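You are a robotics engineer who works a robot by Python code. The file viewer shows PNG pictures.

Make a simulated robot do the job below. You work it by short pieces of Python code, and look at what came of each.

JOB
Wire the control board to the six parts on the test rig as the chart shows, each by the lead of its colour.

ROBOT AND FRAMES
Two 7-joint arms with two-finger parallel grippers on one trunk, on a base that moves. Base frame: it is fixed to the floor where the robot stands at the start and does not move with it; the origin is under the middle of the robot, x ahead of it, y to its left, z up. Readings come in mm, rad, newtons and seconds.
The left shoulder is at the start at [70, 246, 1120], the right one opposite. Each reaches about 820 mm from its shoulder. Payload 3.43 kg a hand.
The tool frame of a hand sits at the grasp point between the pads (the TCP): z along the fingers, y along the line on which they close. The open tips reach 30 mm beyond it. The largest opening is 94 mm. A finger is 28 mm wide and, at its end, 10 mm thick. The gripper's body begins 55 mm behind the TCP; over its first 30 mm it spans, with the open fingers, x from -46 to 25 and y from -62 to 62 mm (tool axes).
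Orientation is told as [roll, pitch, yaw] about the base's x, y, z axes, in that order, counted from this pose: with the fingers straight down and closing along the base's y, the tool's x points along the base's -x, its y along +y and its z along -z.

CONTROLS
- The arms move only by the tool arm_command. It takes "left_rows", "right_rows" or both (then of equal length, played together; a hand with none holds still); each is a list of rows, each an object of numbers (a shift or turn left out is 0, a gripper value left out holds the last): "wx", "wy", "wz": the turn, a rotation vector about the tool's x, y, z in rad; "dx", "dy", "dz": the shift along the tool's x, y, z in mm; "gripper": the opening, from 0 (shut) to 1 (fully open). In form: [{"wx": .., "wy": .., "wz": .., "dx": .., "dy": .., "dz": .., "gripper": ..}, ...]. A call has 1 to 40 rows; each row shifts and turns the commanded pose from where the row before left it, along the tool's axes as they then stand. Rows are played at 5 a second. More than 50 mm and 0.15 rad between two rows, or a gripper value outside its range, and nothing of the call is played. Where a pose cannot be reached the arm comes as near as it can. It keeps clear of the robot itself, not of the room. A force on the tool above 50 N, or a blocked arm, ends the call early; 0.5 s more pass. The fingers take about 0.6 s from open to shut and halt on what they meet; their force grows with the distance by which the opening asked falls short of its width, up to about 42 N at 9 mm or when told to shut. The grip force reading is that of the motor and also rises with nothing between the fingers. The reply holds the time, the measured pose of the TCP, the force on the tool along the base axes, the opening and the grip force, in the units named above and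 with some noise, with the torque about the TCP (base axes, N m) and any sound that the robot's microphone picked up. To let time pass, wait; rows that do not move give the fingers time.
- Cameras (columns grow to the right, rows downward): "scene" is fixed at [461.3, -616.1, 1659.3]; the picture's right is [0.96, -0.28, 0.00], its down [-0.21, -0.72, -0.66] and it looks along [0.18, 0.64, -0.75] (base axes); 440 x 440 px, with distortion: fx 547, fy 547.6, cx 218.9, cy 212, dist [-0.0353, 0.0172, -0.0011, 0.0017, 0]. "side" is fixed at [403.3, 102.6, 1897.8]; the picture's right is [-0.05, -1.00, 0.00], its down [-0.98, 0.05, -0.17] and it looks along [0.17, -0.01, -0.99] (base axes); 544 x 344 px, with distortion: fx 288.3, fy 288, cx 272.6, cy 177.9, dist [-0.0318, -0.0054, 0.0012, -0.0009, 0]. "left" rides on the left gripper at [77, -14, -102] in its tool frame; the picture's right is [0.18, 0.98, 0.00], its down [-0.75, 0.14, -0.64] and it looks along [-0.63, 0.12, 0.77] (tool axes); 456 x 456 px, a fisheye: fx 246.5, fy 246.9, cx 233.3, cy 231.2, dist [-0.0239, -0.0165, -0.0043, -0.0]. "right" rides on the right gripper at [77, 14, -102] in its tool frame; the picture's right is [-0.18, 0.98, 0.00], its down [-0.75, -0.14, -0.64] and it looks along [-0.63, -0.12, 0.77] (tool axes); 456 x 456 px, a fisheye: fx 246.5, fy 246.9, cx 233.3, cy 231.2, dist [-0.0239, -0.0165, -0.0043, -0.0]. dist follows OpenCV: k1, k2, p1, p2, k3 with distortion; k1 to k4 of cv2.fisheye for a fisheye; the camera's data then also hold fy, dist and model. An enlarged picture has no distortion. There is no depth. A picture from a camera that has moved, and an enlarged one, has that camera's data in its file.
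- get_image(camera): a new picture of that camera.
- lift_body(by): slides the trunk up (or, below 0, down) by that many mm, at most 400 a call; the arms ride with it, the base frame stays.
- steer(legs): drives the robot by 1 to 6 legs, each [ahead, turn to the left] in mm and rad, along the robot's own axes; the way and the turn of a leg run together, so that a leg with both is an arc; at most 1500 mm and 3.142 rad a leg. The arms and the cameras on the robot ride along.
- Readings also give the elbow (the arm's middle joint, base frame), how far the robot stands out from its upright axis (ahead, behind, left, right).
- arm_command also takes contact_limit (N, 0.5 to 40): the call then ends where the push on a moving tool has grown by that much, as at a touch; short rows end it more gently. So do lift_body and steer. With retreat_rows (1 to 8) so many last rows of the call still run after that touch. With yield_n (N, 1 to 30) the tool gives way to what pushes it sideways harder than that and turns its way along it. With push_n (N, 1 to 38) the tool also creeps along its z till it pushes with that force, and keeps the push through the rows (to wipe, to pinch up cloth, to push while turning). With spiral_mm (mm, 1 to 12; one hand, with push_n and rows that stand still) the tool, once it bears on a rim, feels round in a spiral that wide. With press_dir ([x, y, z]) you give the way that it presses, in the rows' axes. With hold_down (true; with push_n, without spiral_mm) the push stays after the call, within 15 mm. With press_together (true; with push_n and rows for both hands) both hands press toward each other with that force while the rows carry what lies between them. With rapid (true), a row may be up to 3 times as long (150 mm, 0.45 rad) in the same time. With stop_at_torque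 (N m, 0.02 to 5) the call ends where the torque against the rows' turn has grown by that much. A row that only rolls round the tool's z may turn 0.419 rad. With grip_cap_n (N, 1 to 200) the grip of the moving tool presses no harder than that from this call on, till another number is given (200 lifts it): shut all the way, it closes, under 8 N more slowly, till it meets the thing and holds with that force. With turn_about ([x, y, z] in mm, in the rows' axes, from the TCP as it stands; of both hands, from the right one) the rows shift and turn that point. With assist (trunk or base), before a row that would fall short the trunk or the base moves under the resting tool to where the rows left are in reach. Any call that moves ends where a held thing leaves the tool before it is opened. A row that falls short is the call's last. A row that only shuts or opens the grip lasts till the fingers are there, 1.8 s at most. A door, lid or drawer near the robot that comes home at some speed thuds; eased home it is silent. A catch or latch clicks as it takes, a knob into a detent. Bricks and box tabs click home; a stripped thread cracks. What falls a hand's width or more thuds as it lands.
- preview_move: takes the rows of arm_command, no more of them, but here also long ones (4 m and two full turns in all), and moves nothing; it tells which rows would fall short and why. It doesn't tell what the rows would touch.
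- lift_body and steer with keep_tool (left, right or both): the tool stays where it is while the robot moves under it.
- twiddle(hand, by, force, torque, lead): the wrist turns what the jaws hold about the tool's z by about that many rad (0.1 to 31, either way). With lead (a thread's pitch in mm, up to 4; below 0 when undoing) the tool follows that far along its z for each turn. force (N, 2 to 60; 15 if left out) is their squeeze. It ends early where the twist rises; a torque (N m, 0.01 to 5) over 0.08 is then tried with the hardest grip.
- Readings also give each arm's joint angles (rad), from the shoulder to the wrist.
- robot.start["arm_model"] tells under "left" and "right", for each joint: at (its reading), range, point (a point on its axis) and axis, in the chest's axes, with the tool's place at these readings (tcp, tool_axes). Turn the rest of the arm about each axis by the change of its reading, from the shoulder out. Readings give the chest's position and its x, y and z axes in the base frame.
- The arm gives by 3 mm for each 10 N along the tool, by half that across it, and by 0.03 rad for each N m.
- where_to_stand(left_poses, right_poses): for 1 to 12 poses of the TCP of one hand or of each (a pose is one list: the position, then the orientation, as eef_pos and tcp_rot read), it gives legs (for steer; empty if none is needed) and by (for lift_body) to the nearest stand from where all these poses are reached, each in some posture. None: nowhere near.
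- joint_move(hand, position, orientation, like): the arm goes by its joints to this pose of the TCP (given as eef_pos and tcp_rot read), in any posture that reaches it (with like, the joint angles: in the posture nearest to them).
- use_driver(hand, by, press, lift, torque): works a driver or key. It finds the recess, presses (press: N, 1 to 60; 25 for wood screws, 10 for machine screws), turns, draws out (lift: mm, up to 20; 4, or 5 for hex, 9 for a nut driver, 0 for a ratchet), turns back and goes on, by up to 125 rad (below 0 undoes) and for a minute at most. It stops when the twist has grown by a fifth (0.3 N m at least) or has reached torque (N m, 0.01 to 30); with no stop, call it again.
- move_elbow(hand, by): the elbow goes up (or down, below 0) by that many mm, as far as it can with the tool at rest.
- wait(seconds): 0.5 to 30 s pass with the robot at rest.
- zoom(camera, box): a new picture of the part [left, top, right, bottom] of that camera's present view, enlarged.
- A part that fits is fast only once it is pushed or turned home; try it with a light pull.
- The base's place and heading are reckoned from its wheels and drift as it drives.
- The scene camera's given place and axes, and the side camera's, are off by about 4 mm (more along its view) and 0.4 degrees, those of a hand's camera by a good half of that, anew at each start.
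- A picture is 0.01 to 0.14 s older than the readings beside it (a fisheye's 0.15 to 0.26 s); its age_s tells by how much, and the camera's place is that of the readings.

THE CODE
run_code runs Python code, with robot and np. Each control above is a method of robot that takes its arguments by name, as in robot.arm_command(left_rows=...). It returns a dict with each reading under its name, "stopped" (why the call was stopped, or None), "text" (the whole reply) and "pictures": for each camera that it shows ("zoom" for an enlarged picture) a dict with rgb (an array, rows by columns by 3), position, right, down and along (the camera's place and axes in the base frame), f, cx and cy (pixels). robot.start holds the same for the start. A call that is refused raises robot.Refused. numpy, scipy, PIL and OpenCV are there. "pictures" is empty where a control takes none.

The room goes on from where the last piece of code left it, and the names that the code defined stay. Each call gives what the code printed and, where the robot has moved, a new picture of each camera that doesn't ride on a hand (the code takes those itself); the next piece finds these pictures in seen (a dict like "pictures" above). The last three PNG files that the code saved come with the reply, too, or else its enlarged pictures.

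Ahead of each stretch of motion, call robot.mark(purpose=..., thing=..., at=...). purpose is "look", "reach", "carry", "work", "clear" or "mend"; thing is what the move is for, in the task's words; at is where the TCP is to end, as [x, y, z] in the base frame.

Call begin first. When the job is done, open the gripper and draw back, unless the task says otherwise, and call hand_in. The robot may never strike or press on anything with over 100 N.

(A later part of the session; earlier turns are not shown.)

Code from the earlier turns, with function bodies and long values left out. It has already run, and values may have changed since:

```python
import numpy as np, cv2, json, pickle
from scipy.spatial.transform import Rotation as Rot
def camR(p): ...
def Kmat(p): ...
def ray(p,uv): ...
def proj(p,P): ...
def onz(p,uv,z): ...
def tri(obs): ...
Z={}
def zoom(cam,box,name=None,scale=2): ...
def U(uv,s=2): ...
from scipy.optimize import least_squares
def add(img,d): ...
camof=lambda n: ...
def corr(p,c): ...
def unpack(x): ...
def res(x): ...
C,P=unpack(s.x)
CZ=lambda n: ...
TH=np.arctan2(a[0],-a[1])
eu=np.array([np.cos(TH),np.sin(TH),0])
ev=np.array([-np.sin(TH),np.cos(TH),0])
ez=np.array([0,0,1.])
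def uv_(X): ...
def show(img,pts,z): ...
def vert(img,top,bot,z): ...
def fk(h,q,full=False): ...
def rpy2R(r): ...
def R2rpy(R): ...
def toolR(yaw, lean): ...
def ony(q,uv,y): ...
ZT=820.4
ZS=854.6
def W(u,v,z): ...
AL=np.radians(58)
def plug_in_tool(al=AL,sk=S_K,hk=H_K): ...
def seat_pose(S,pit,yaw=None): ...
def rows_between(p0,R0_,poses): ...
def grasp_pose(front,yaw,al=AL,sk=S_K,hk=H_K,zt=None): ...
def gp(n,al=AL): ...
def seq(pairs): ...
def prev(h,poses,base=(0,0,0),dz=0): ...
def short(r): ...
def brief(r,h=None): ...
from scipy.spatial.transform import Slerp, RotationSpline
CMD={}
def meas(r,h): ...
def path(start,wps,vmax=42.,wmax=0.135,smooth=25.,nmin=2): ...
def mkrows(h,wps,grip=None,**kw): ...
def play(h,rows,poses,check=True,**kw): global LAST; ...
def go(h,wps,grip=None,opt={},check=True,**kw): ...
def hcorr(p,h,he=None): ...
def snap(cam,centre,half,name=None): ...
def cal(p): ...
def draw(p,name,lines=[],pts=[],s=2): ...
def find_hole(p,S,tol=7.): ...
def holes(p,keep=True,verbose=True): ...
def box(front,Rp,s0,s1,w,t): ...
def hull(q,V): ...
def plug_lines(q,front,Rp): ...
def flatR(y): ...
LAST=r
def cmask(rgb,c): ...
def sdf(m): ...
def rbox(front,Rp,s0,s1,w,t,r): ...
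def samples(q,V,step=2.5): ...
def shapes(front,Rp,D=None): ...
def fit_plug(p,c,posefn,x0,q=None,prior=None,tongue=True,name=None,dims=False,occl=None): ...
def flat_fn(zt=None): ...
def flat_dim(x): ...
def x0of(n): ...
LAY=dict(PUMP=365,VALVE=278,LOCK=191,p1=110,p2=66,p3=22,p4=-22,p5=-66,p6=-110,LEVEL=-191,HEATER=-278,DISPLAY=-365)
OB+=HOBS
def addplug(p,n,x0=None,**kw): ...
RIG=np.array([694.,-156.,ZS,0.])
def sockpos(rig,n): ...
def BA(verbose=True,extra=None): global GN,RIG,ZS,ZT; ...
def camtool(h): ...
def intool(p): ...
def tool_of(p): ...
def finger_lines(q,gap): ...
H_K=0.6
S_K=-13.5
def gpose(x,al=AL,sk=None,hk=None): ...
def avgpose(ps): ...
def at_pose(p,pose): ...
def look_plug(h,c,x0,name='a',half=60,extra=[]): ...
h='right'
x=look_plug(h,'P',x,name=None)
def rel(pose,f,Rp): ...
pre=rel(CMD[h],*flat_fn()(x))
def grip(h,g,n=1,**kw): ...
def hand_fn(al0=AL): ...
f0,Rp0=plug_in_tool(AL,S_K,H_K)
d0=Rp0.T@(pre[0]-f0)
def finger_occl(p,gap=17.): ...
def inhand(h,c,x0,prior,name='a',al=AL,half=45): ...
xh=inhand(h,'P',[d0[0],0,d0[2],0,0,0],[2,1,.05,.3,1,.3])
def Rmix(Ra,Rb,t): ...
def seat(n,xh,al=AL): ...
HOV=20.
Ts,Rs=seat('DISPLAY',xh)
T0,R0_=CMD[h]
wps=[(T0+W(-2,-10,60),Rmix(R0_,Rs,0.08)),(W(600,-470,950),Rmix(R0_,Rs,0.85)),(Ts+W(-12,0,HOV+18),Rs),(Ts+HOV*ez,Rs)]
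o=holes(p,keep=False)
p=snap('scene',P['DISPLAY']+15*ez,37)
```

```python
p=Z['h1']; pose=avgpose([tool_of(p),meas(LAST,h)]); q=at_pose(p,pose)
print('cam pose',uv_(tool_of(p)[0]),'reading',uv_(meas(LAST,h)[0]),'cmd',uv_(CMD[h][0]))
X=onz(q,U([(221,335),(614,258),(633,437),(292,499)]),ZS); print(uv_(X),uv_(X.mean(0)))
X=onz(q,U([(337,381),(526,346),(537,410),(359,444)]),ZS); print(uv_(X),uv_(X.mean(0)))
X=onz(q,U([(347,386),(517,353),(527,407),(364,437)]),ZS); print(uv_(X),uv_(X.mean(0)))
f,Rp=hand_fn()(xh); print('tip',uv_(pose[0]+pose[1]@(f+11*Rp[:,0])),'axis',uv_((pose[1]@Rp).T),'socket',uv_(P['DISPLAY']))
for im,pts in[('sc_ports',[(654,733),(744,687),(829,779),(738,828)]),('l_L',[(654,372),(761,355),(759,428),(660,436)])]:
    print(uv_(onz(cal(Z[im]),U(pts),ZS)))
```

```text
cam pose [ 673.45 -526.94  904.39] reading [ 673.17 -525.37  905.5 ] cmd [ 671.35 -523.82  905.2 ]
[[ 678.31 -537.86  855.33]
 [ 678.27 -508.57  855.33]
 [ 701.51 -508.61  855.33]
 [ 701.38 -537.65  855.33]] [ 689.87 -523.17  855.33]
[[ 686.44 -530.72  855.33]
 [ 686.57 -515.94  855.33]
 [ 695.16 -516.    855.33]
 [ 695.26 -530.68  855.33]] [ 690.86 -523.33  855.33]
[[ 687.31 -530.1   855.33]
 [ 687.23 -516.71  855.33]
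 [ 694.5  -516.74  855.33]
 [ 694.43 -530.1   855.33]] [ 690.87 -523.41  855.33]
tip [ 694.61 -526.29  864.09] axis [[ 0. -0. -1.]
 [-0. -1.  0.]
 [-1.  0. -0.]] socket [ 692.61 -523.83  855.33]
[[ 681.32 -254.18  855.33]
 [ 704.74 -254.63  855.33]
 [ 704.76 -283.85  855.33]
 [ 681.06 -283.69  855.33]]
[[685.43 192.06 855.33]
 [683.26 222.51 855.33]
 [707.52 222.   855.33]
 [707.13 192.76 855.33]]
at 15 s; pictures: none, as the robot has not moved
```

```python
CMD[h]=pose
Sx=W(691.7,-523.45,ZS); Ts,Rs=seat_pose(Sx,hand_fn()(xh),TH+RIG[3]); print(uv_(Ts))
robot.mark(purpose='work',thing='purple plug into DISPLAY socket',at=[float(a) for a in Ts])
def steps(h,poses,**kw):
    rows=rows_between(*CMD[h],poses); r=play(h,rows,poses,check=False,**kw); brief(r,h); return r
r=steps(h,[(Ts+d*ez,Rs) for d in(15,13,11,9,7,5,3,1)],contact_limit=6)
print('above seat',uv_(meas(r,h)[0]-Ts))
p=snap(h,P['DISPLAY']+8*ez,50,'h2'); draw(p,'a')
```

```text
[ 670.44 -523.44  885.2 ]
right uvz [ 668.27 -522.55  891.7 ] rpy [  1.3 -31.7  15.8] F [-0.5, -2.4, 0.0] Tq [-0.07, 0.04, -0.03] gap 16.4 41.9 q [1.892, 1.349, 0.773, 1.63, 1.283, 0.627, -2.972]
t 17.3 stopped stopped in row 8 (right hand): the force on the tool changed by as much as was asked; the commanded pose now lies on the row's line, as far along as the tool got chest [140.9, 18.0, 1202.4]
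["right joints allow a turn about the tool's z of: [5.934, 0.0]", "stopped in row 8 (right hand): the force on the tool changed by as much as was asked; the commanded pose now lies on the row's line, as far along as the tool got"]
above seat [-2.17  0.89  6.5 ]
at 17 s; pictures: scene, side, a.png
```

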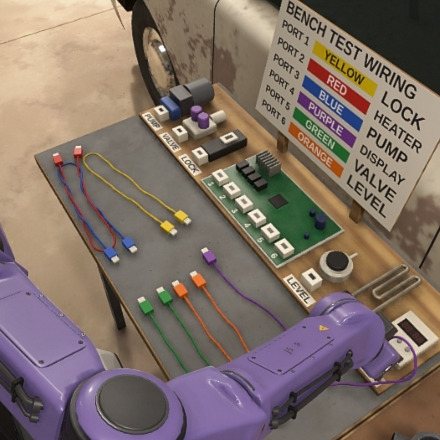

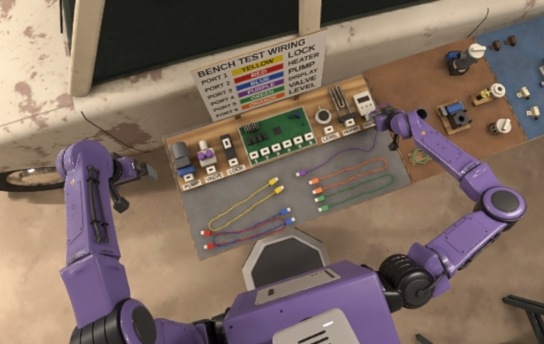

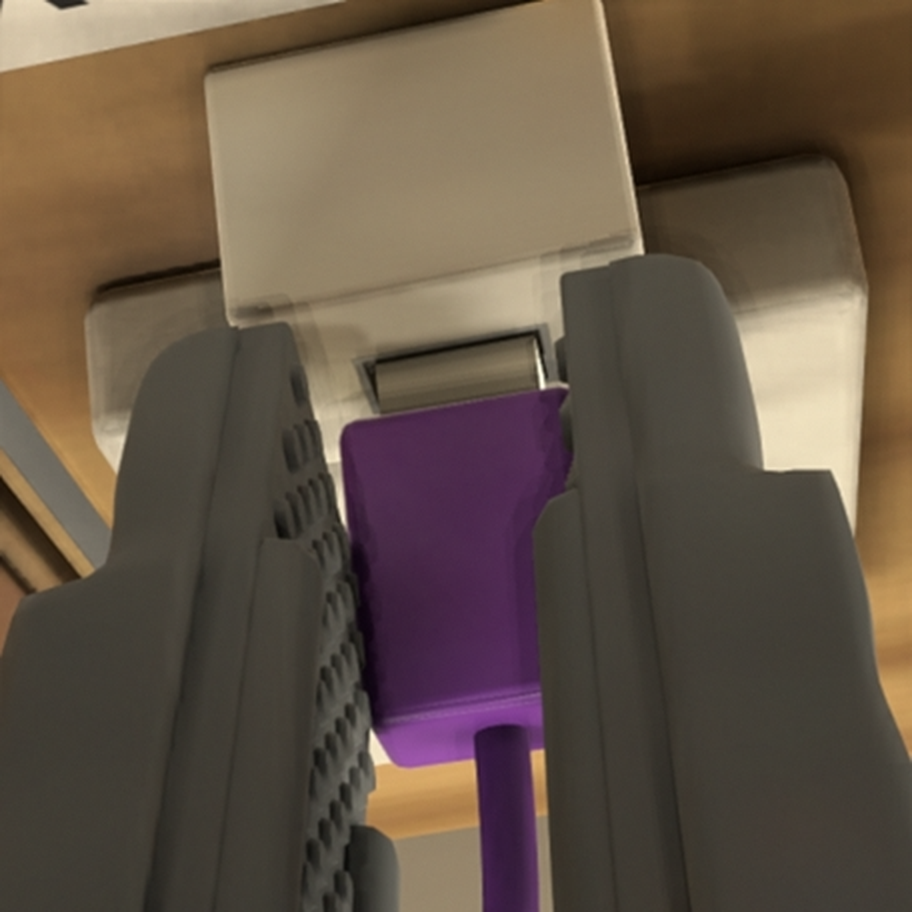

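```python
T0,R0_=CMD[h]
r=steps(h,[(T0-d*ez-0.3*ev,R0_) for d in(2,4,6,8,10,12)],contact_limit=22)
print('above seat',uv_(meas(r,h)[0]-Ts))
p=snap(h,P['DISPLAY']+8*ez,50,'h3'); draw(p,'a',lines=[hull(intool(p),V) for V in shapes(*hand_fn()(xh))])
```

```text
right uvz [ 667.7  -521.65  884.7 ] rpy [  0.8 -32.5  16. ] F [0.3, -4.0, 12.2] Tq [-0.14, -0.26, -0.1] gap 16.4 42.2 q [1.873, 1.339, 0.766, 1.625, 1.262, 0.588, -2.932]
t 18.8 stopped None chest [138.4, 18.4, 1203.4]
["right joints allow a turn about the tool's z of: [5.934, 0.0]", 'heard: snap']
above seat [-2.73  1.79 -0.5 ]
at 19 s; pictures: scene, side, a.png
```

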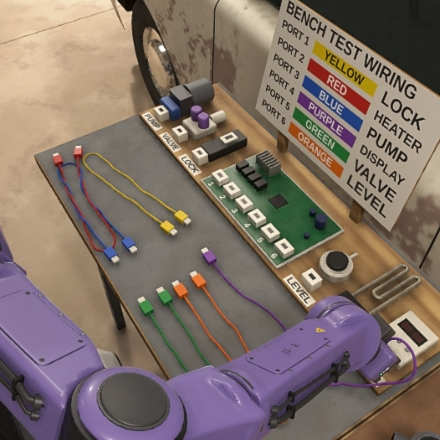

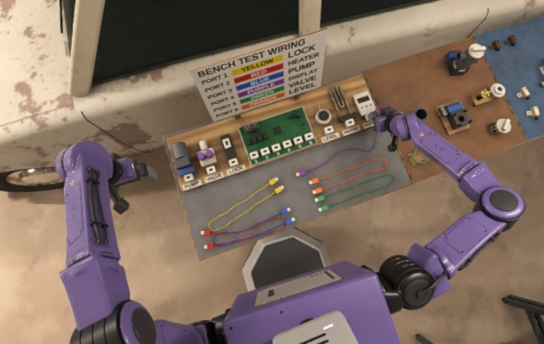

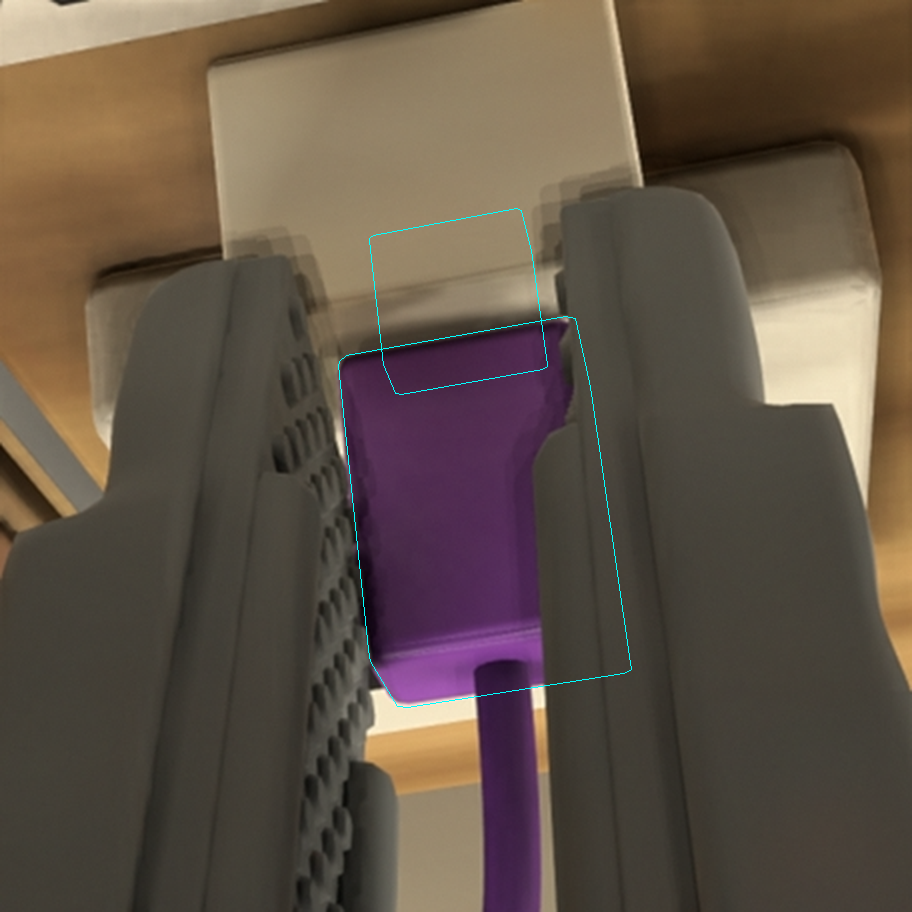

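```python
T0,R0_=CMD[h]
robot.mark(purpose='work',thing='light pull on the purple plug in DISPLAY',at=[float(a) for a in Ts])
r=steps(h,[(T0+d*ez-0.3*ev,R0_) for d in(4,6.8,6.8)])
print('above seat',uv_(meas(r,h)[0]-Ts))
p=snap(h,P['DISPLAY']+8*ez,50,'h4'); draw(p,'a')
full=robot.get_image(camera=h)['pictures'][h]; draw(full,'b')
p=snap('side',W(600,-380,ZT),55); draw(p,'c')
```

```text
right uvz [ 668.09 -521.77  885.  ] rpy [  0.8 -32.1  16. ] F [1.2, -2.6, 1.1] Tq [-0.15, -0.11, -0.05] gap 16.4 42.0 q [1.881, 1.342, 0.764, 1.628, 1.265, 0.606, -2.943]
t 19.5 stopped None chest [141.9, 17.5, 1202.1]
["right joints allow a turn about the tool's z of: [5.934, 0.0]"]
above seat [-2.35  1.67 -0.2 ]
at 20 s; pictures: scene, side, a.png, b.png, c.png
```

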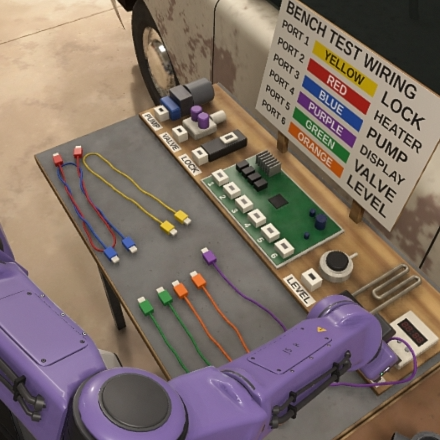

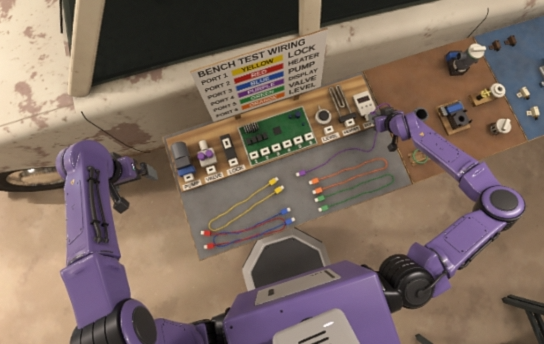

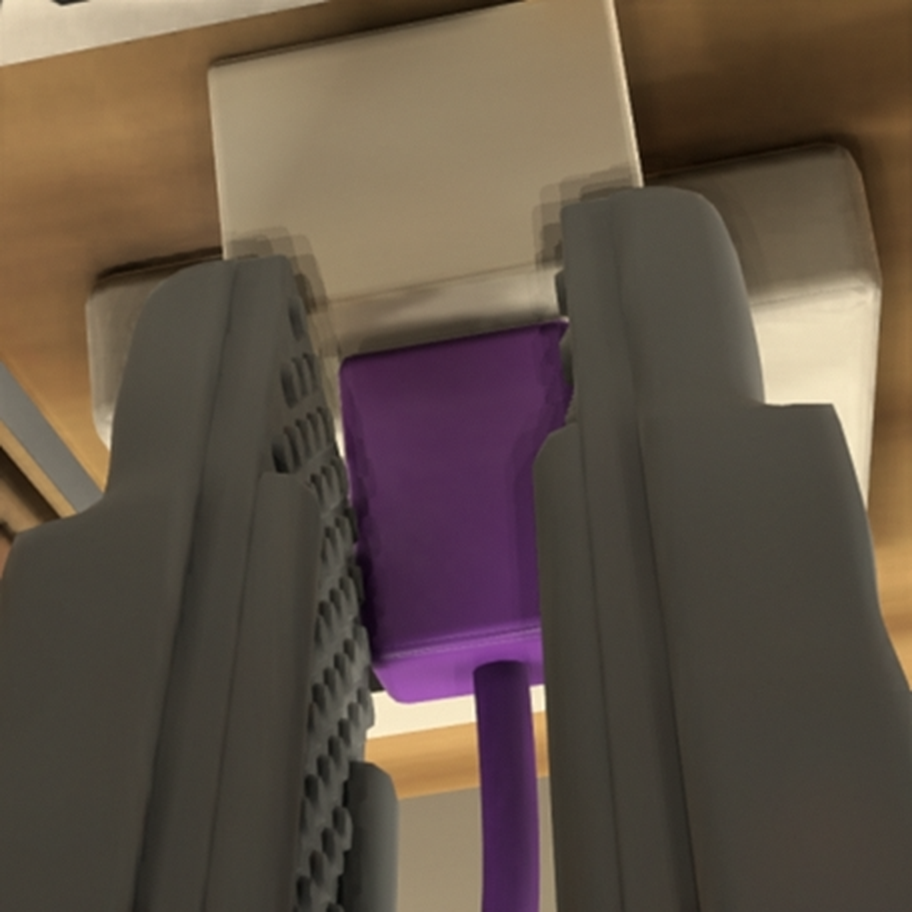

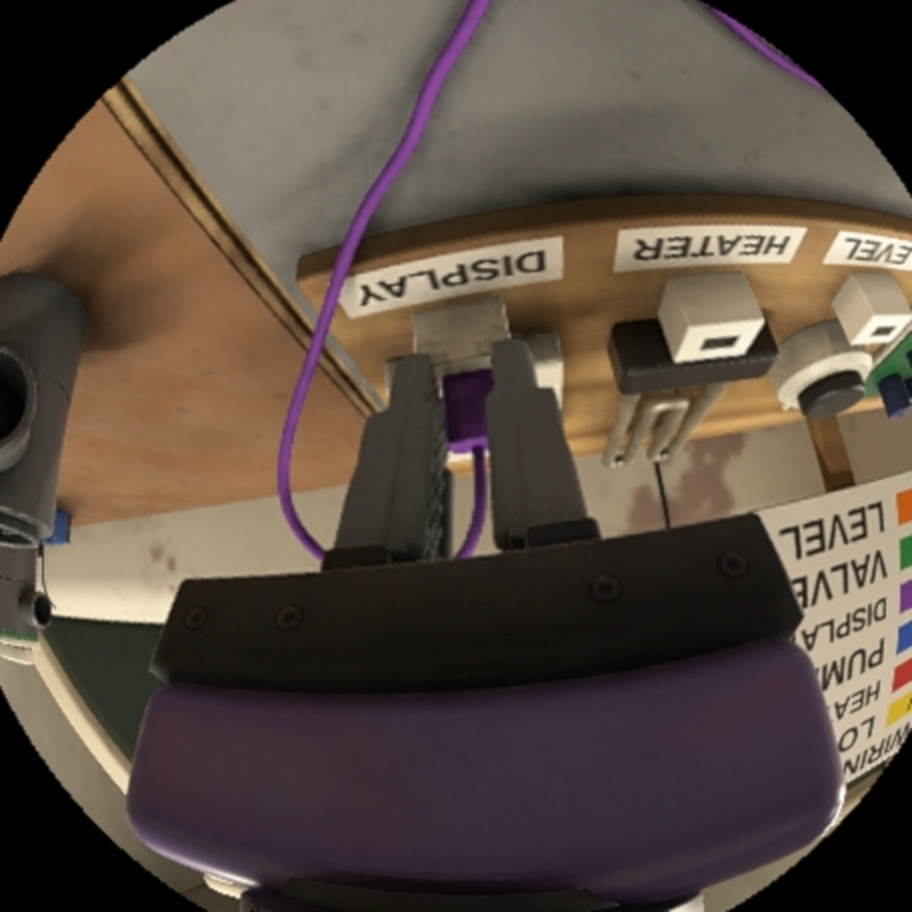

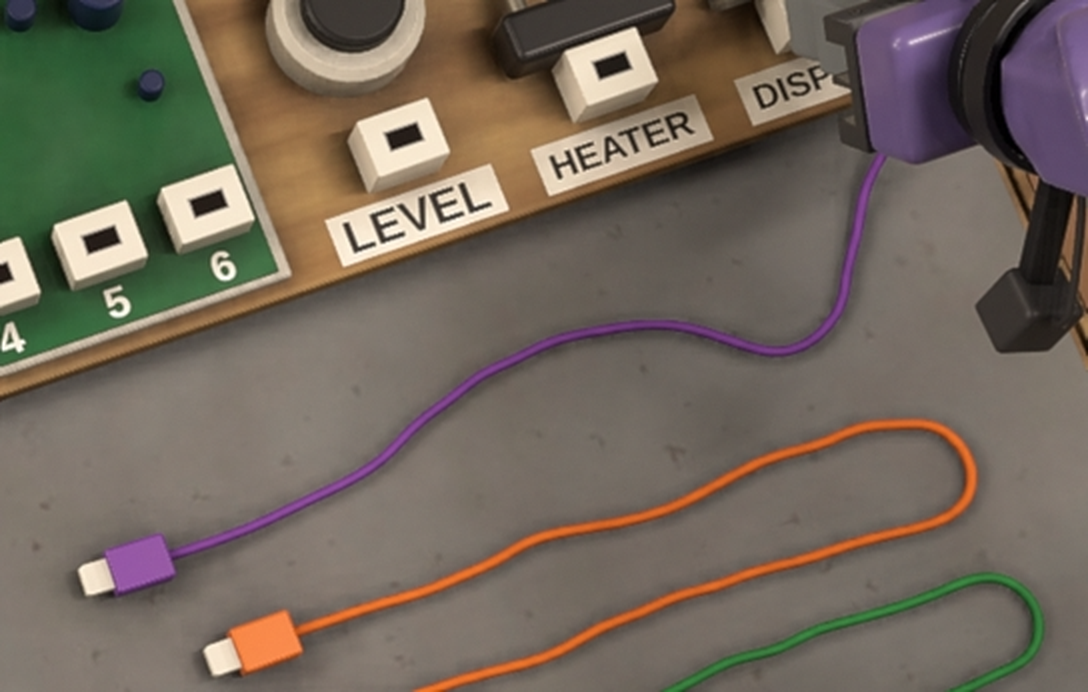

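```python
T0,R0_=CMD[h]
r=steps(h,[(T0+d*ez-0.3*ev,R0_) for d in(3,3)])
dz=(meas(r,h)[0]-Ts)[2]; print('above seat',dz)
def fixed_plug(c,x0,cam='side',name=None,half=22):
    p=snap(cam,W(x0[0],x0[1],ZT+6),half if cam=='side' else 37)
    x,e,fr=fit_plug(p,c,flat_fn(),np.array(x0,float),name=name); print(cam,'plug',x,round(e,2),round(fr,2)); return x
x=fixed_plug('P',[574,-187,87],half=45); x=fixed_plug('P',x,'scene',name='a')
```

```text
right uvz [ 669.32 -522.87  887.1 ] rpy [  1.2 -31.3  15.9] F [-1.4, -1.5, -7.2] Tq [-0.1, 0.14, 0.01] gap 16.4 42.2 q [1.887, 1.34, 0.766, 1.625, 1.286, 0.621, -2.967]
t 20.1 stopped None chest [142.0, 17.5, 1203.2]
["right joints allow a turn about the tool's z of: [5.934, 0.0]"]
above seat 1.9012531518104652
side plug [ 573.92 -186.62   87.84] 0.21 0.91
scene plug [ 574.13 -186.77   86.55] 0.18 0.91
at 20 s; pictures: scene, side, a.png
```

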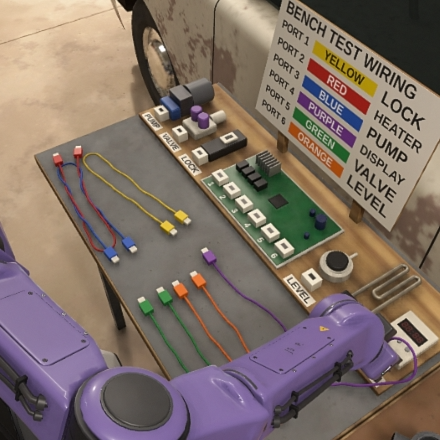

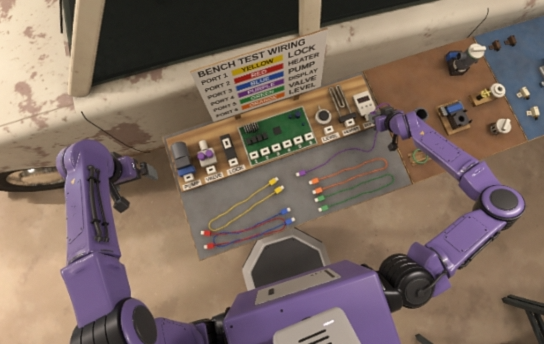

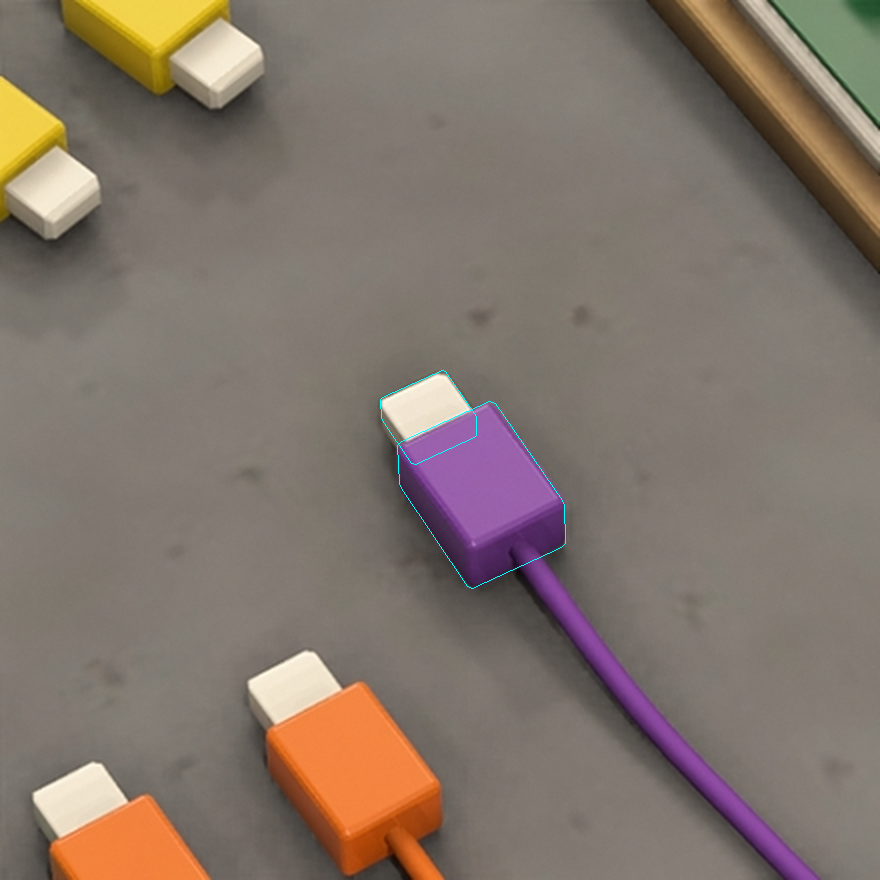

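```python
p=snap(h,P['DISPLAY']+8*ez,50,'h5'); draw(p,'a',lines=[hull(intool(p),V) for V in shapes(*hand_fn()(xh))])
print(p['cx'],p['cy'],Z['h4']['cx'],Z['h4']['cy'],uv_(tool_of(p)[0]),uv_(tool_of(Z['h4'])[0]),uv_(tool_of(Z['h3'])[0]),uv_(tool_of(Z['h2'])[0]))
```

```text
219.9 376.2 224.6 367.3 [ 670.1  -523.16  886.64] [ 668.95 -522.08  885.23] [ 670.34 -522.37  884.85] [ 670.15 -522.77  890.45]
at 20 s; pictures: a.png
```

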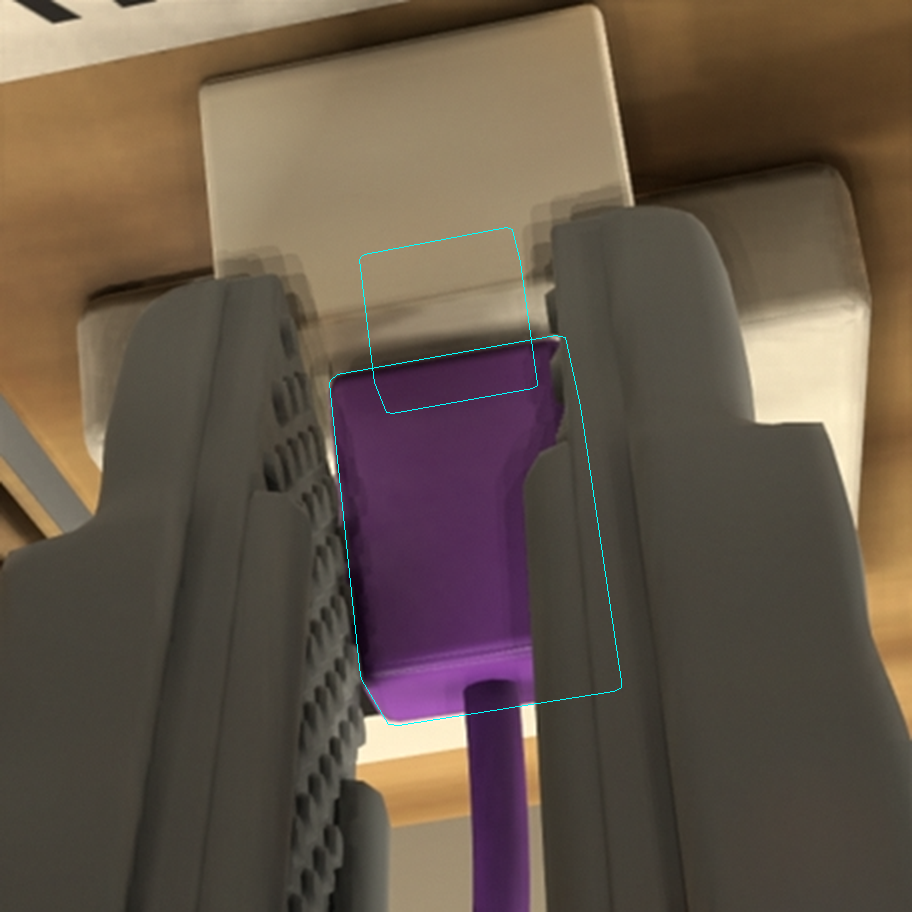

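```python
S_K=-13.5
def release(h,thing,relax=3.,g=30/94):
    T0,R0_=CMD[h]; robot.mark(purpose='clear',thing=thing,at=[float(a) for a in T0-40*R0_[:,2]])
    poses=[(T0-relax*ez,R0_)]*3; rows=rows_between(*CMD[h],poses); rows[1]['gripper']=g; rows[2]['gripper']=g
    return rows,poses
def leave_to(h,thing,wps,nxt,at,g=30/94,g2=None,relax=3.,**kw):
    rows,poses=release(h,thing,relax,g)
    T0,R0_=poses[-1]; out=(T0-30*R0_[:,2]+6*ez,R0_)
    r=play(h,rows,poses,check=False)
    robot.mark(purpose='reach',thing=nxt,at=[float(a) for a in at])
    return go(h,[out]+wps,grip=None if g2 is None else [g]+[g2]*len(wps),**kw)
xPb=np.array([574,-186.7,87.2]); T,R=gpose(xPb); T0,R0_=CMD[h]
PRE=30.
r=leave_to(h,'purple plug in DISPLAY',[(W(620,-490,950),Rmix(R0_,R,0.1)),(T+W(0,-25,65),Rmix(R0_,R,0.93)),(T+PRE*ez,R)],'purple lead, second plug',T)
x=look_plug(h,'P',xPb,name='a')
p=snap('scene',P['DISPLAY']+15*ez,50); draw(p,'b')
```

```text
right uvz [ 572.89 -216.47  877.9 ] rpy [  0.3  57.8 -75.7] F [-0.1, 0.4, -1.3] Tq [0.01, 0.0, 0.0] gap 29.8 0.1 q [1.484, 1.114, 1.021, 1.775, 2.557, 0.805, -2.079]
t 25.3 stopped None chest [141.0, 17.8, 1201.4]
["right joints allow a turn about the tool's z of: [5.236, -1.047]"]
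rows 18 err [ 0.43  1.71 -1.69] [-0.19 -0.24  0.11]
plug [ 573.36 -187.38   88.04] 0.09 0.96
at 25 s; pictures: scene, side, a.png, b.png
```

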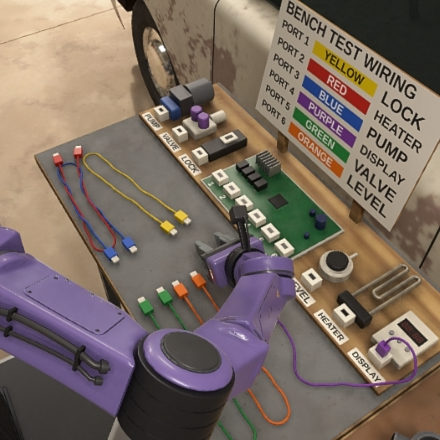

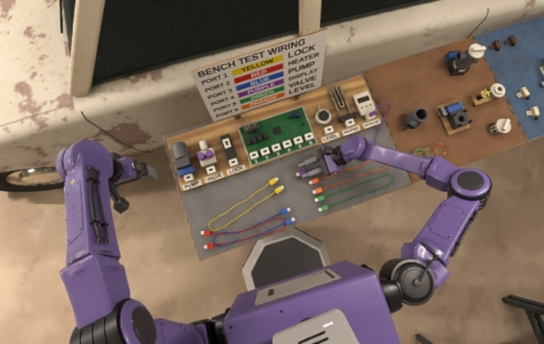

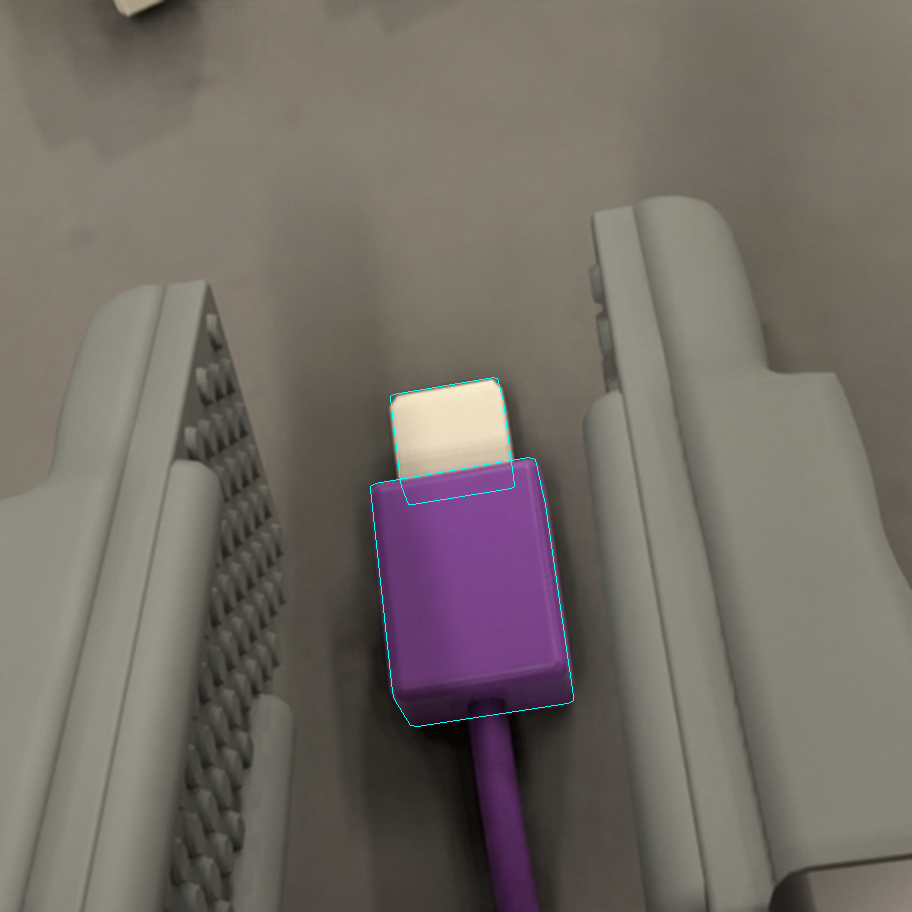

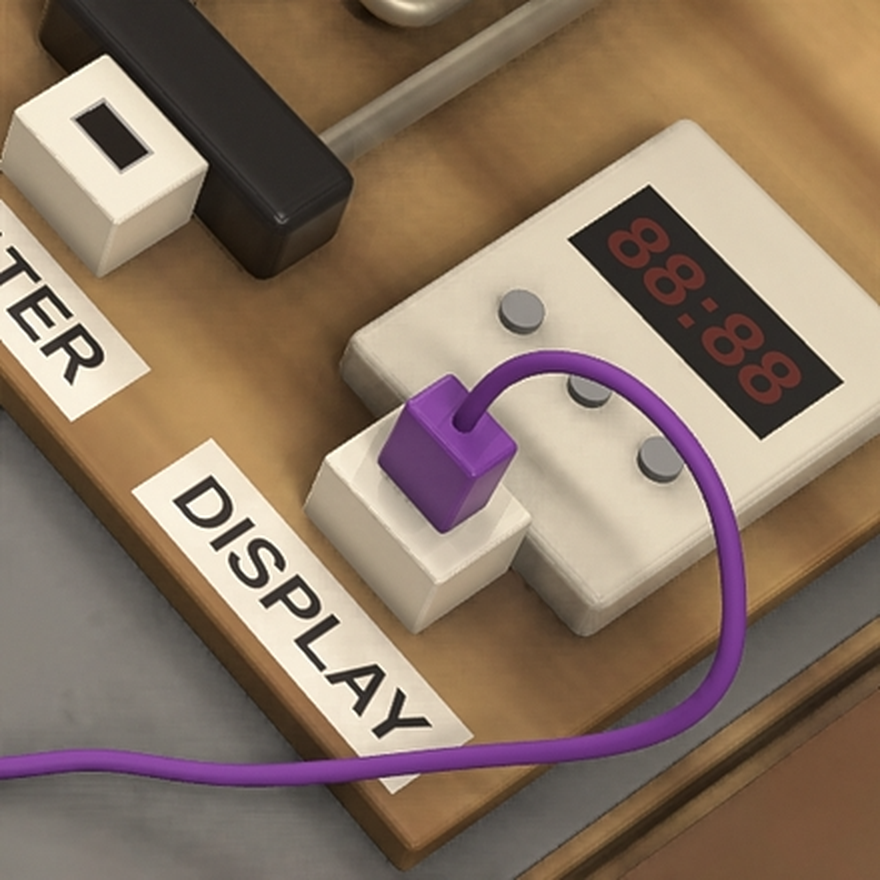

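```python
def grasp(h,c,x,thing,al=AL,g0=28/94,name='a',limit=None):
    T,R=gpose(x,al); robot.mark(purpose='reach',thing=thing,at=[float(a) for a in T])
    T0,R0_=CMD[h]; H=(T0-T)[2]
    poses=[(T+(T0-T)*[.35,.35,0]+H*.8*ez,Rmix(R0_,R,.65)),(T+H*.5*ez,R),(T+H*.2*ez,R),(T+H*.05*ez,R),(T,R),(T,R)]
    rows=rows_between(*CMD[h],poses); rows[0]['gripper']=g0
    if limit: 
        r=play(h,rows,poses,contact_limit=limit); brief(r,h)
        if r['stopped']: return None
        r=grip(h,0)
    else:
        rows+=[dict(gripper=0.)]; r=play(h,rows,poses); brief(r,h)
    full=robot.get_image(camera=h)['pictures'][h]; full['cam']=h
    zs=[tool_of(full)[0][2],meas(r,h)[0][2],T[2]]; dn=T[2]-np.mean(zs); print('z',np.round(zs,1),'dn',round(dn,2))
    pose=avgpose([tool_of(full),meas(r,h),(T,R)]); CMD[h]=pose
    # plug lies flat: pitch from the hand's measured lean
    a=np.array([np.cos(TH+np.radians(x[2])),np.sin(TH+np.radians(x[2])),0]); lean=np.arctan2(pose[1][:,2]@a,-pose[1][2,2]); dp=np.degrees(lean-al); print('lean err',round(dp,2))
    dn+=31.5*np.radians(-dp)*1
    return inhand(h,c,[0,0,dn,dp,0,0],[2,1,.05,.15,1,.3],name=name,al=al)
xh=grasp(h,'P',x,'purple lead, second plug')
```

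```text
right uvz [ 572.24 -217.95  849.2 ] rpy [ -0.4  58.  -75.8] F [-1.2, -1.0, 1.2] Tq [0.0, 0.02, 0.01] gap 16.6 41.8 q [1.344, 1.077, 1.107, 1.691, 2.55, 0.829, -2.143]
t 27.3 stopped None chest [141.1, 17.6, 1204.3]
["right joints allow a turn about the tool's z of: [5.236, -1.047]"]
z [849.1 849.2 849.6] dn 0.29
lean err 0.03
in hand [-0.03  0.54  0.27  0.04  1.12 -0.04] 0.13 0.97
at 27 s; pictures: scene, side, a.png
```

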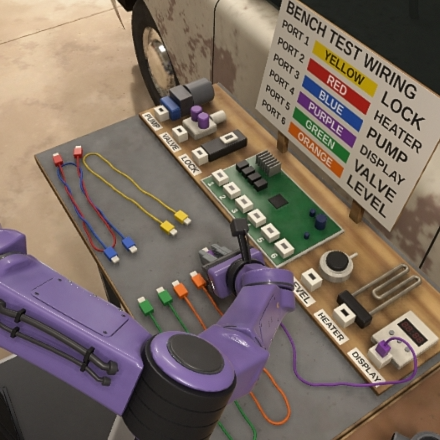

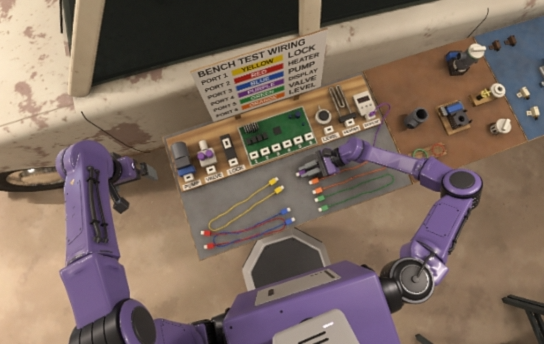

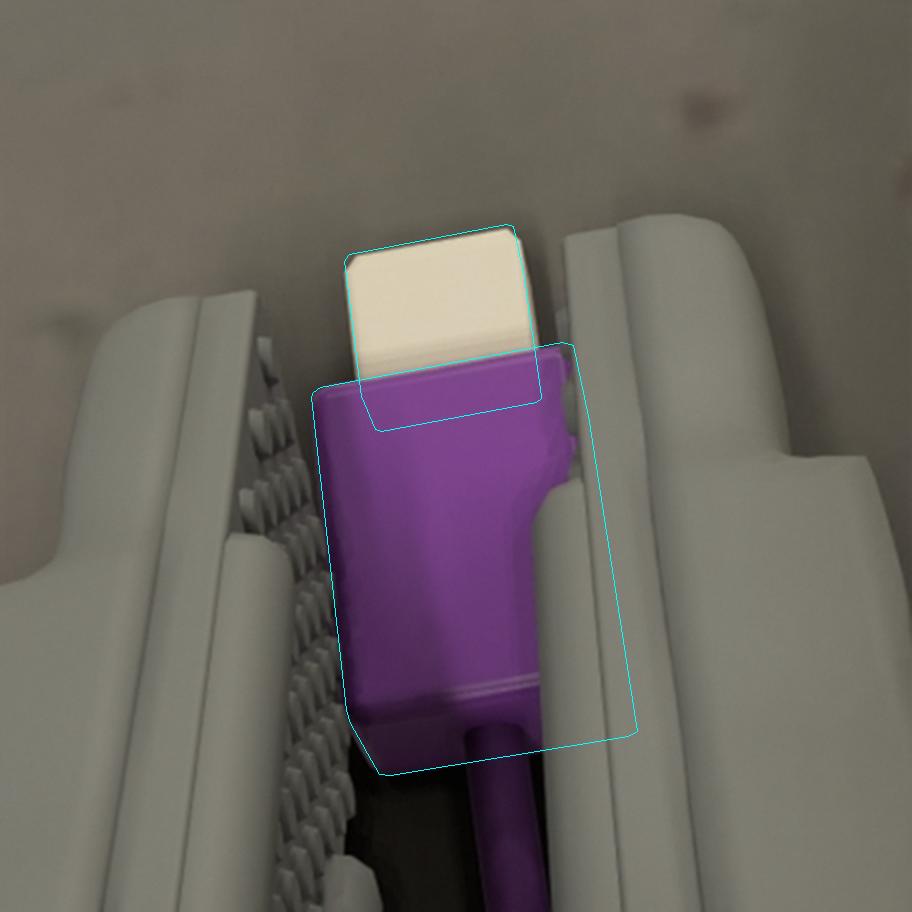

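```python
def pnp(h,pics,pose0,sp=1.0,sr=0.004):
    ob=[(p,n,uv) for p,o in pics for n,uv in o]
    def P6(x): return pose0[0]+x[:3],Rot.from_rotvec(x[3:]*1e-3).as_matrix()@pose0[1]
    def rs(x):
        r=[]
        for p,n,uv in ob:
            q=at_pose(p,P6(x)); mm=((P[n]-q['position'])@q['along'])/q['f']; r+=list((proj(q,P[n])-uv)/np.hypot(.35,.12/mm))
        return np.r_[r,x[:3]/sp,x[3:]*1e-3/sr]
    s=least_squares(rs,np.zeros(6),loss='soft_l1',f_scale=2); print('pnp',[n for _,n,_ in ob],'shift',uv_(s.x[:3]),s.x[3:],'rms',round(float(np.sqrt((s.fun[:-6]**2).mean())),2) if ob else None)
    return P6(s.x)
USED=set(['DISPLAY'])
def align(h,n,xh,al=AL,name='a',keep=True):
    p1=snap(h,P[n]+8*ez,50); p2=snap(h,P[n]-10*eu,150)
    o1=holes(p1,keep=False,verbose=False); o2=holes(p2,keep=False,verbose=False)
    l1=[(k,v[0]) for k,v in o1.items() if k not in USED]; l2=[(k,v[0]) for k,v in o2.items() if k not in USED and k not in o1 and abs(LAY[k]-LAY[n])<200]
    pose0=avgpose([tool_of(p1),meas(LAST,h)]); print('cam',uv_(tool_of(p1)[0]),'read',uv_(meas(LAST,h)[0]),'cmd',uv_(CMD[h][0]))
    pose=pnp(h,[(p1,l1),(p2,l2)],pose0); CMD[h]=pose
    if keep:
        for k,uv in l1: OB.append((p1,k,uv))
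        for k,uv in l2: OB.append((p2,k,uv))
    f,Rp=hand_fn(al)(xh); q=at_pose(p1,pose)
    print('tip - socket',uv_(pose[0]+pose[1]@(f+11*Rp[:,0])-P[n]),'axis',uv_(pose[1]@Rp[:,0])*100)
    draw(p1,name,pts=[uv for k,uv in l1],lines=[hull(intool(p1),V) for V in shapes(f,Rp)]); draw(p2,'w',pts=[uv for k,uv in l2],s=2)
    return n in o1
def carry(h,n,xh,thing,mid,al=AL,hov=HOV,back=12,**kw):
    Ts,Rs=seat(n,xh,al); T0,R0_=CMD[h]
    robot.mark(purpose='carry',thing=thing,at=[float(a) for a in Ts])
    wps=[(p,Rmix(R0_,Rs,t)) for p,t in mid(T0,Ts)]+[(Ts+W(-back,0,hov+16),Rs),(Ts+hov*ez,Rs)]
    return go(h,wps,**kw)
r=carry(h,'p4',xh,'purple lead, plug for port 4',lambda T0,Ts:[(T0+W(8,4,50),0.12),(Ts+W(-35,-5,42),0.85)])
align(h,'p4',xh)
```

```text
right uvz [ 670.62 -179.74  906.9 ] rpy [  1.3 -32.1  16. ] F [0.2, 0.8, -0.4] Tq [0.03, 0.04, 0.06] gap 16.6 42.5 q [2.033, 0.433, 0.632, 1.936, 0.75, 0.81, -1.553]
t 31.3 stopped None chest [141.6, 17.6, 1204.3]
["right joints allow a turn about the tool's z of: [6.109, -2.967]"]
rows 18 err [-0.76  1.1   0.06] [ 0.03 -0.13  0.21]
cam [ 670.15 -179.67  906.51] read [ 670.62 -179.74  906.9 ] cmd [ 671.37 -180.84  906.84]
pnp ['p4', 'LEVEL', 'p2', 'p3', 'p5', 'p6'] shift [ 0.82 -1.59  1.53] [ 4.88  0.16 -0.87] rms 0.76
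tip - socket [-0.09 -0.22 10.43] axis [   0.18    0.4  -100.  ]
at 31 s; pictures: scene, side, a.png, w.png
```

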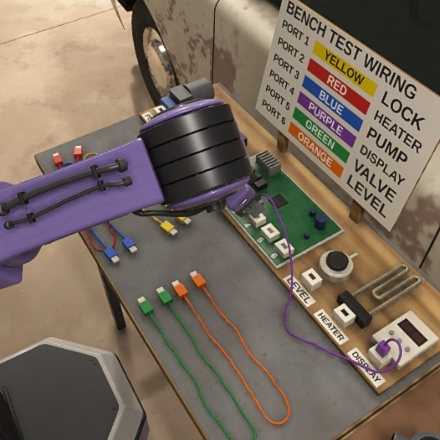

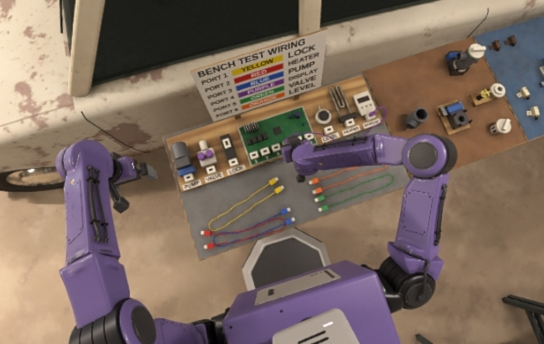

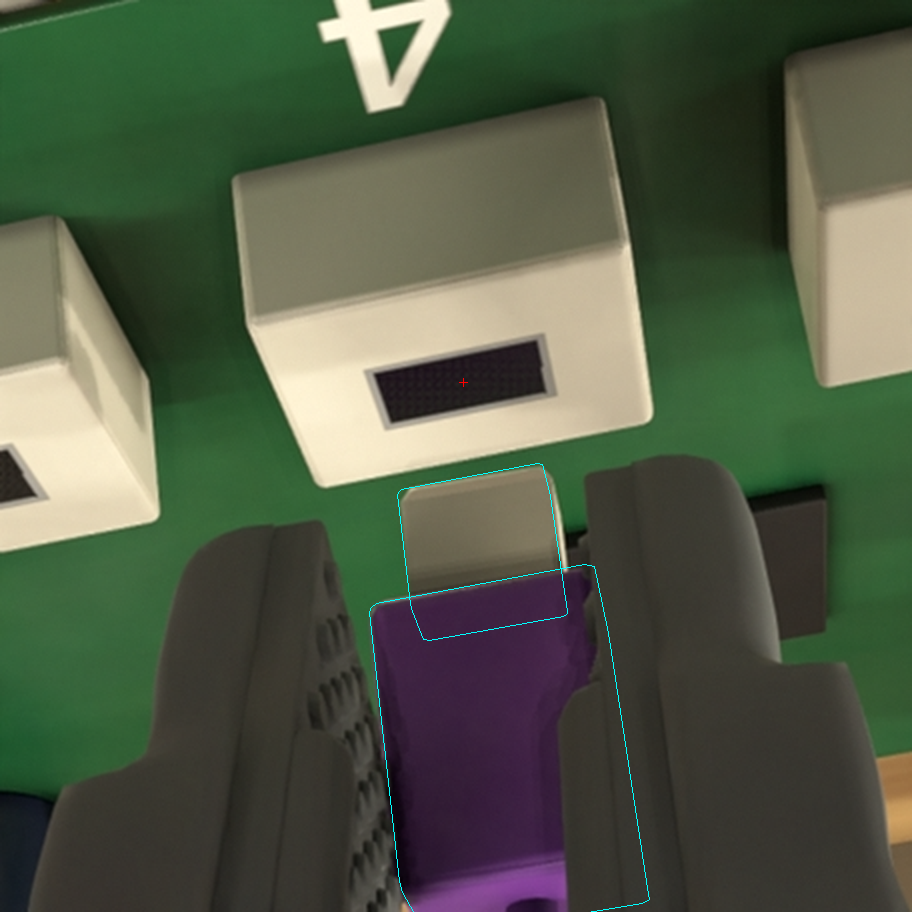

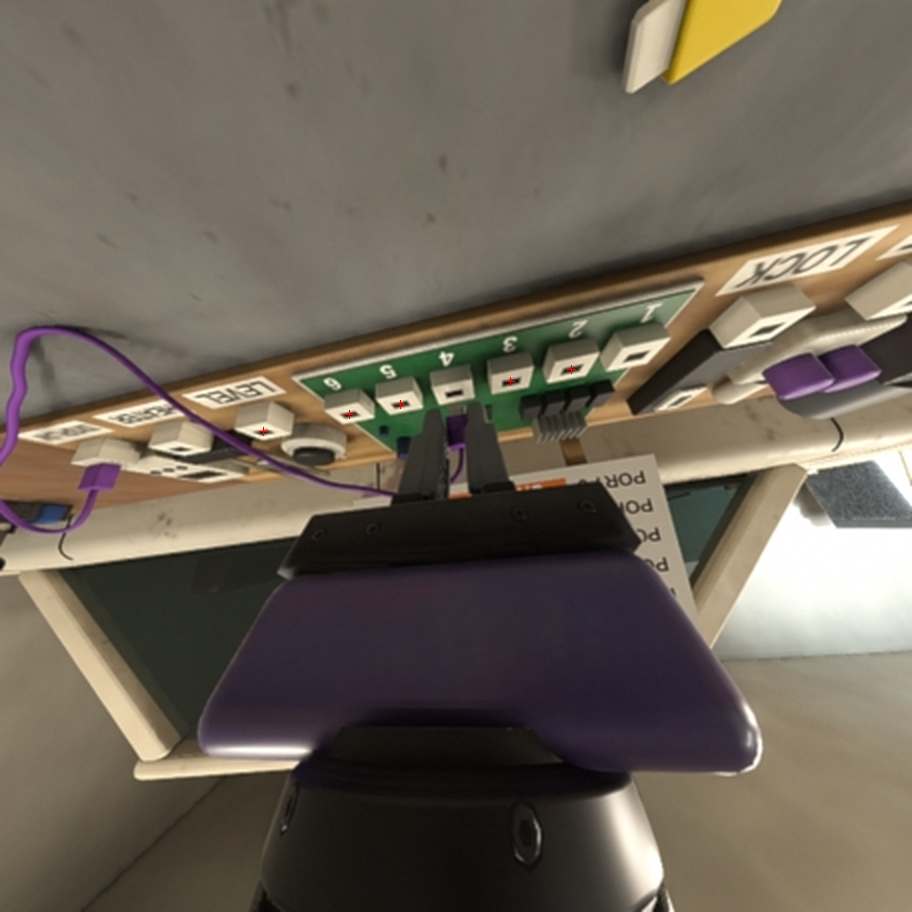

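```python
del OB[-6:]
def align(h,n,xh,al=AL,name='a',keep=True,wide=100):
    p1=snap(h,P[n]+8*ez,50); p2=snap(h,P[n],wide)
    o1=holes(p1,keep=False,verbose=False); o2=holes(p2,keep=False,verbose=False)
    l1=[(k,v[0]) for k,v in o1.items() if k not in USED and k==n]; l2=[(k,v[0]) for k,v in o2.items() if k not in USED and k not in dict(l1) and abs(LAY[k]-LAY[n])<200]
    pose0=avgpose([tool_of(p1),meas(LAST,h)]); print('cam',uv_(tool_of(p1)[0]),'read',uv_(meas(LAST,h)[0]),'cmd',uv_(CMD[h][0]))
    pose=pnp(h,[(p1,l1),(p2,l2)],pose0); CMD[h]=pose
    if keep:
        for k,uv in l1: OB.append((p1,k,uv))
        for k,uv in l2: OB.append((p2,k,uv))
    f,Rp=hand_fn(al)(xh); q=at_pose(p1,pose)
    print('tip - socket',uv_(pose[0]+pose[1]@(f+11*Rp[:,0])-P[n]),'axis',uv_(pose[1]@Rp[:,0])*100)
    draw(p1,name,pts=[uv for k,uv in l1],lines=[hull(intool(p1),V) for V in shapes(f,Rp)]); draw(p2,'w',pts=[uv for k,uv in l2],s=2)
    return n in o1
def insert(h,n,xh,thing,al=AL,off=(0,0),name='b'):
    Ts,Rs=seat(n,xh,al); Ts=Ts+W(off[0],off[1],0)
    robot.mark(purpose='work',thing=thing,at=[float(a) for a in Ts])
    H=(CMD[h][0]-Ts)[2]; ds=[d for d in(16,13,11,9,7,5) if d<H-1]
    r=steps(h,[(Ts+d*ez,Rs) for d in ds],contact_limit=6)
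    dz=(meas(r,h)[0]-Ts)[2]; print('entered: above seat',round(dz,1),'F',uv_(r[h+'_wrist_force']))
    ok=False
    if dz<8.8:
        if r['stopped']: CMD[h]=(Ts+dz*ez,Rs)
        d0=(CMD[h][0]-Ts)[2]
        r=steps(h,[(Ts+d*ez,Rs) for d in np.linspace(d0,-5.5,5)[1:]],contact_limit=22)
        ok='snap' in r['text'] or 'click' in r['text']
        print('pressed: above seat',uv_(meas(r,h)[0]-Ts),'F',uv_(r[h+'_wrist_force']),'snap',ok)
        if r['stopped']: CMD[h]=(Ts+(meas(r,h)[0]-Ts)[2]*ez,Rs)
        if ok:
            r=steps(h,[(Ts+d*ez,Rs) for d in(0,2.8,2.8)])
            print('pulled: above seat',uv_(meas(r,h)[0]-Ts),'F',uv_(r[h+'_wrist_force'])); USED.add(n)
    p=snap(h,P[n]+8*ez,50); draw(p,name,lines=[hull(intool(p),V) for V in shapes(*hand_fn(al)(xh))])
    return ok
align(h,'p4',xh)
insert(h,'p4',xh,'purple plug into port 4')
```

```text
cam [ 670.15 -179.67  906.51] read [ 670.62 -179.74  906.9 ] cmd [ 671.21 -181.3   908.23]
pnp ['p4', 'p3', 'p5', 'p6'] shift [ 0.82 -1.55  1.45] [ 5.81  0.34 -2.95] rms 0.63
tip - socket [-0.09 -0.18 10.35] axis [   0.19    0.49 -100.  ]
right uvz [ 671.82 -179.9   898.3 ] rpy [  1.3 -32.   15.8] F [0.0, 0.0, 1.8] Tq [0.01, -0.13, -0.01] gap 16.6 41.7 q [2.009, 0.426, 0.628, 1.918, 0.728, 0.803, -1.532]
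t 32.9 stopped stopped in row 6 (right hand): the force on the tool changed by as much as was asked; the commanded pose now lies on the row's line, as far along as the tool got chest [140.9, 17.8, 1204.2]
["right joints allow a turn about the tool's z of: [6.109, -2.967]", "stopped in row 6 (right hand): the force on the tool changed by as much as was asked; the commanded pose now lies on the row's line, as far along as the tool got"]
entered: above seat 11.5 F [0.  0.  1.8]
at 33 s; pictures: scene, side, a.png, w.png, b.png
```

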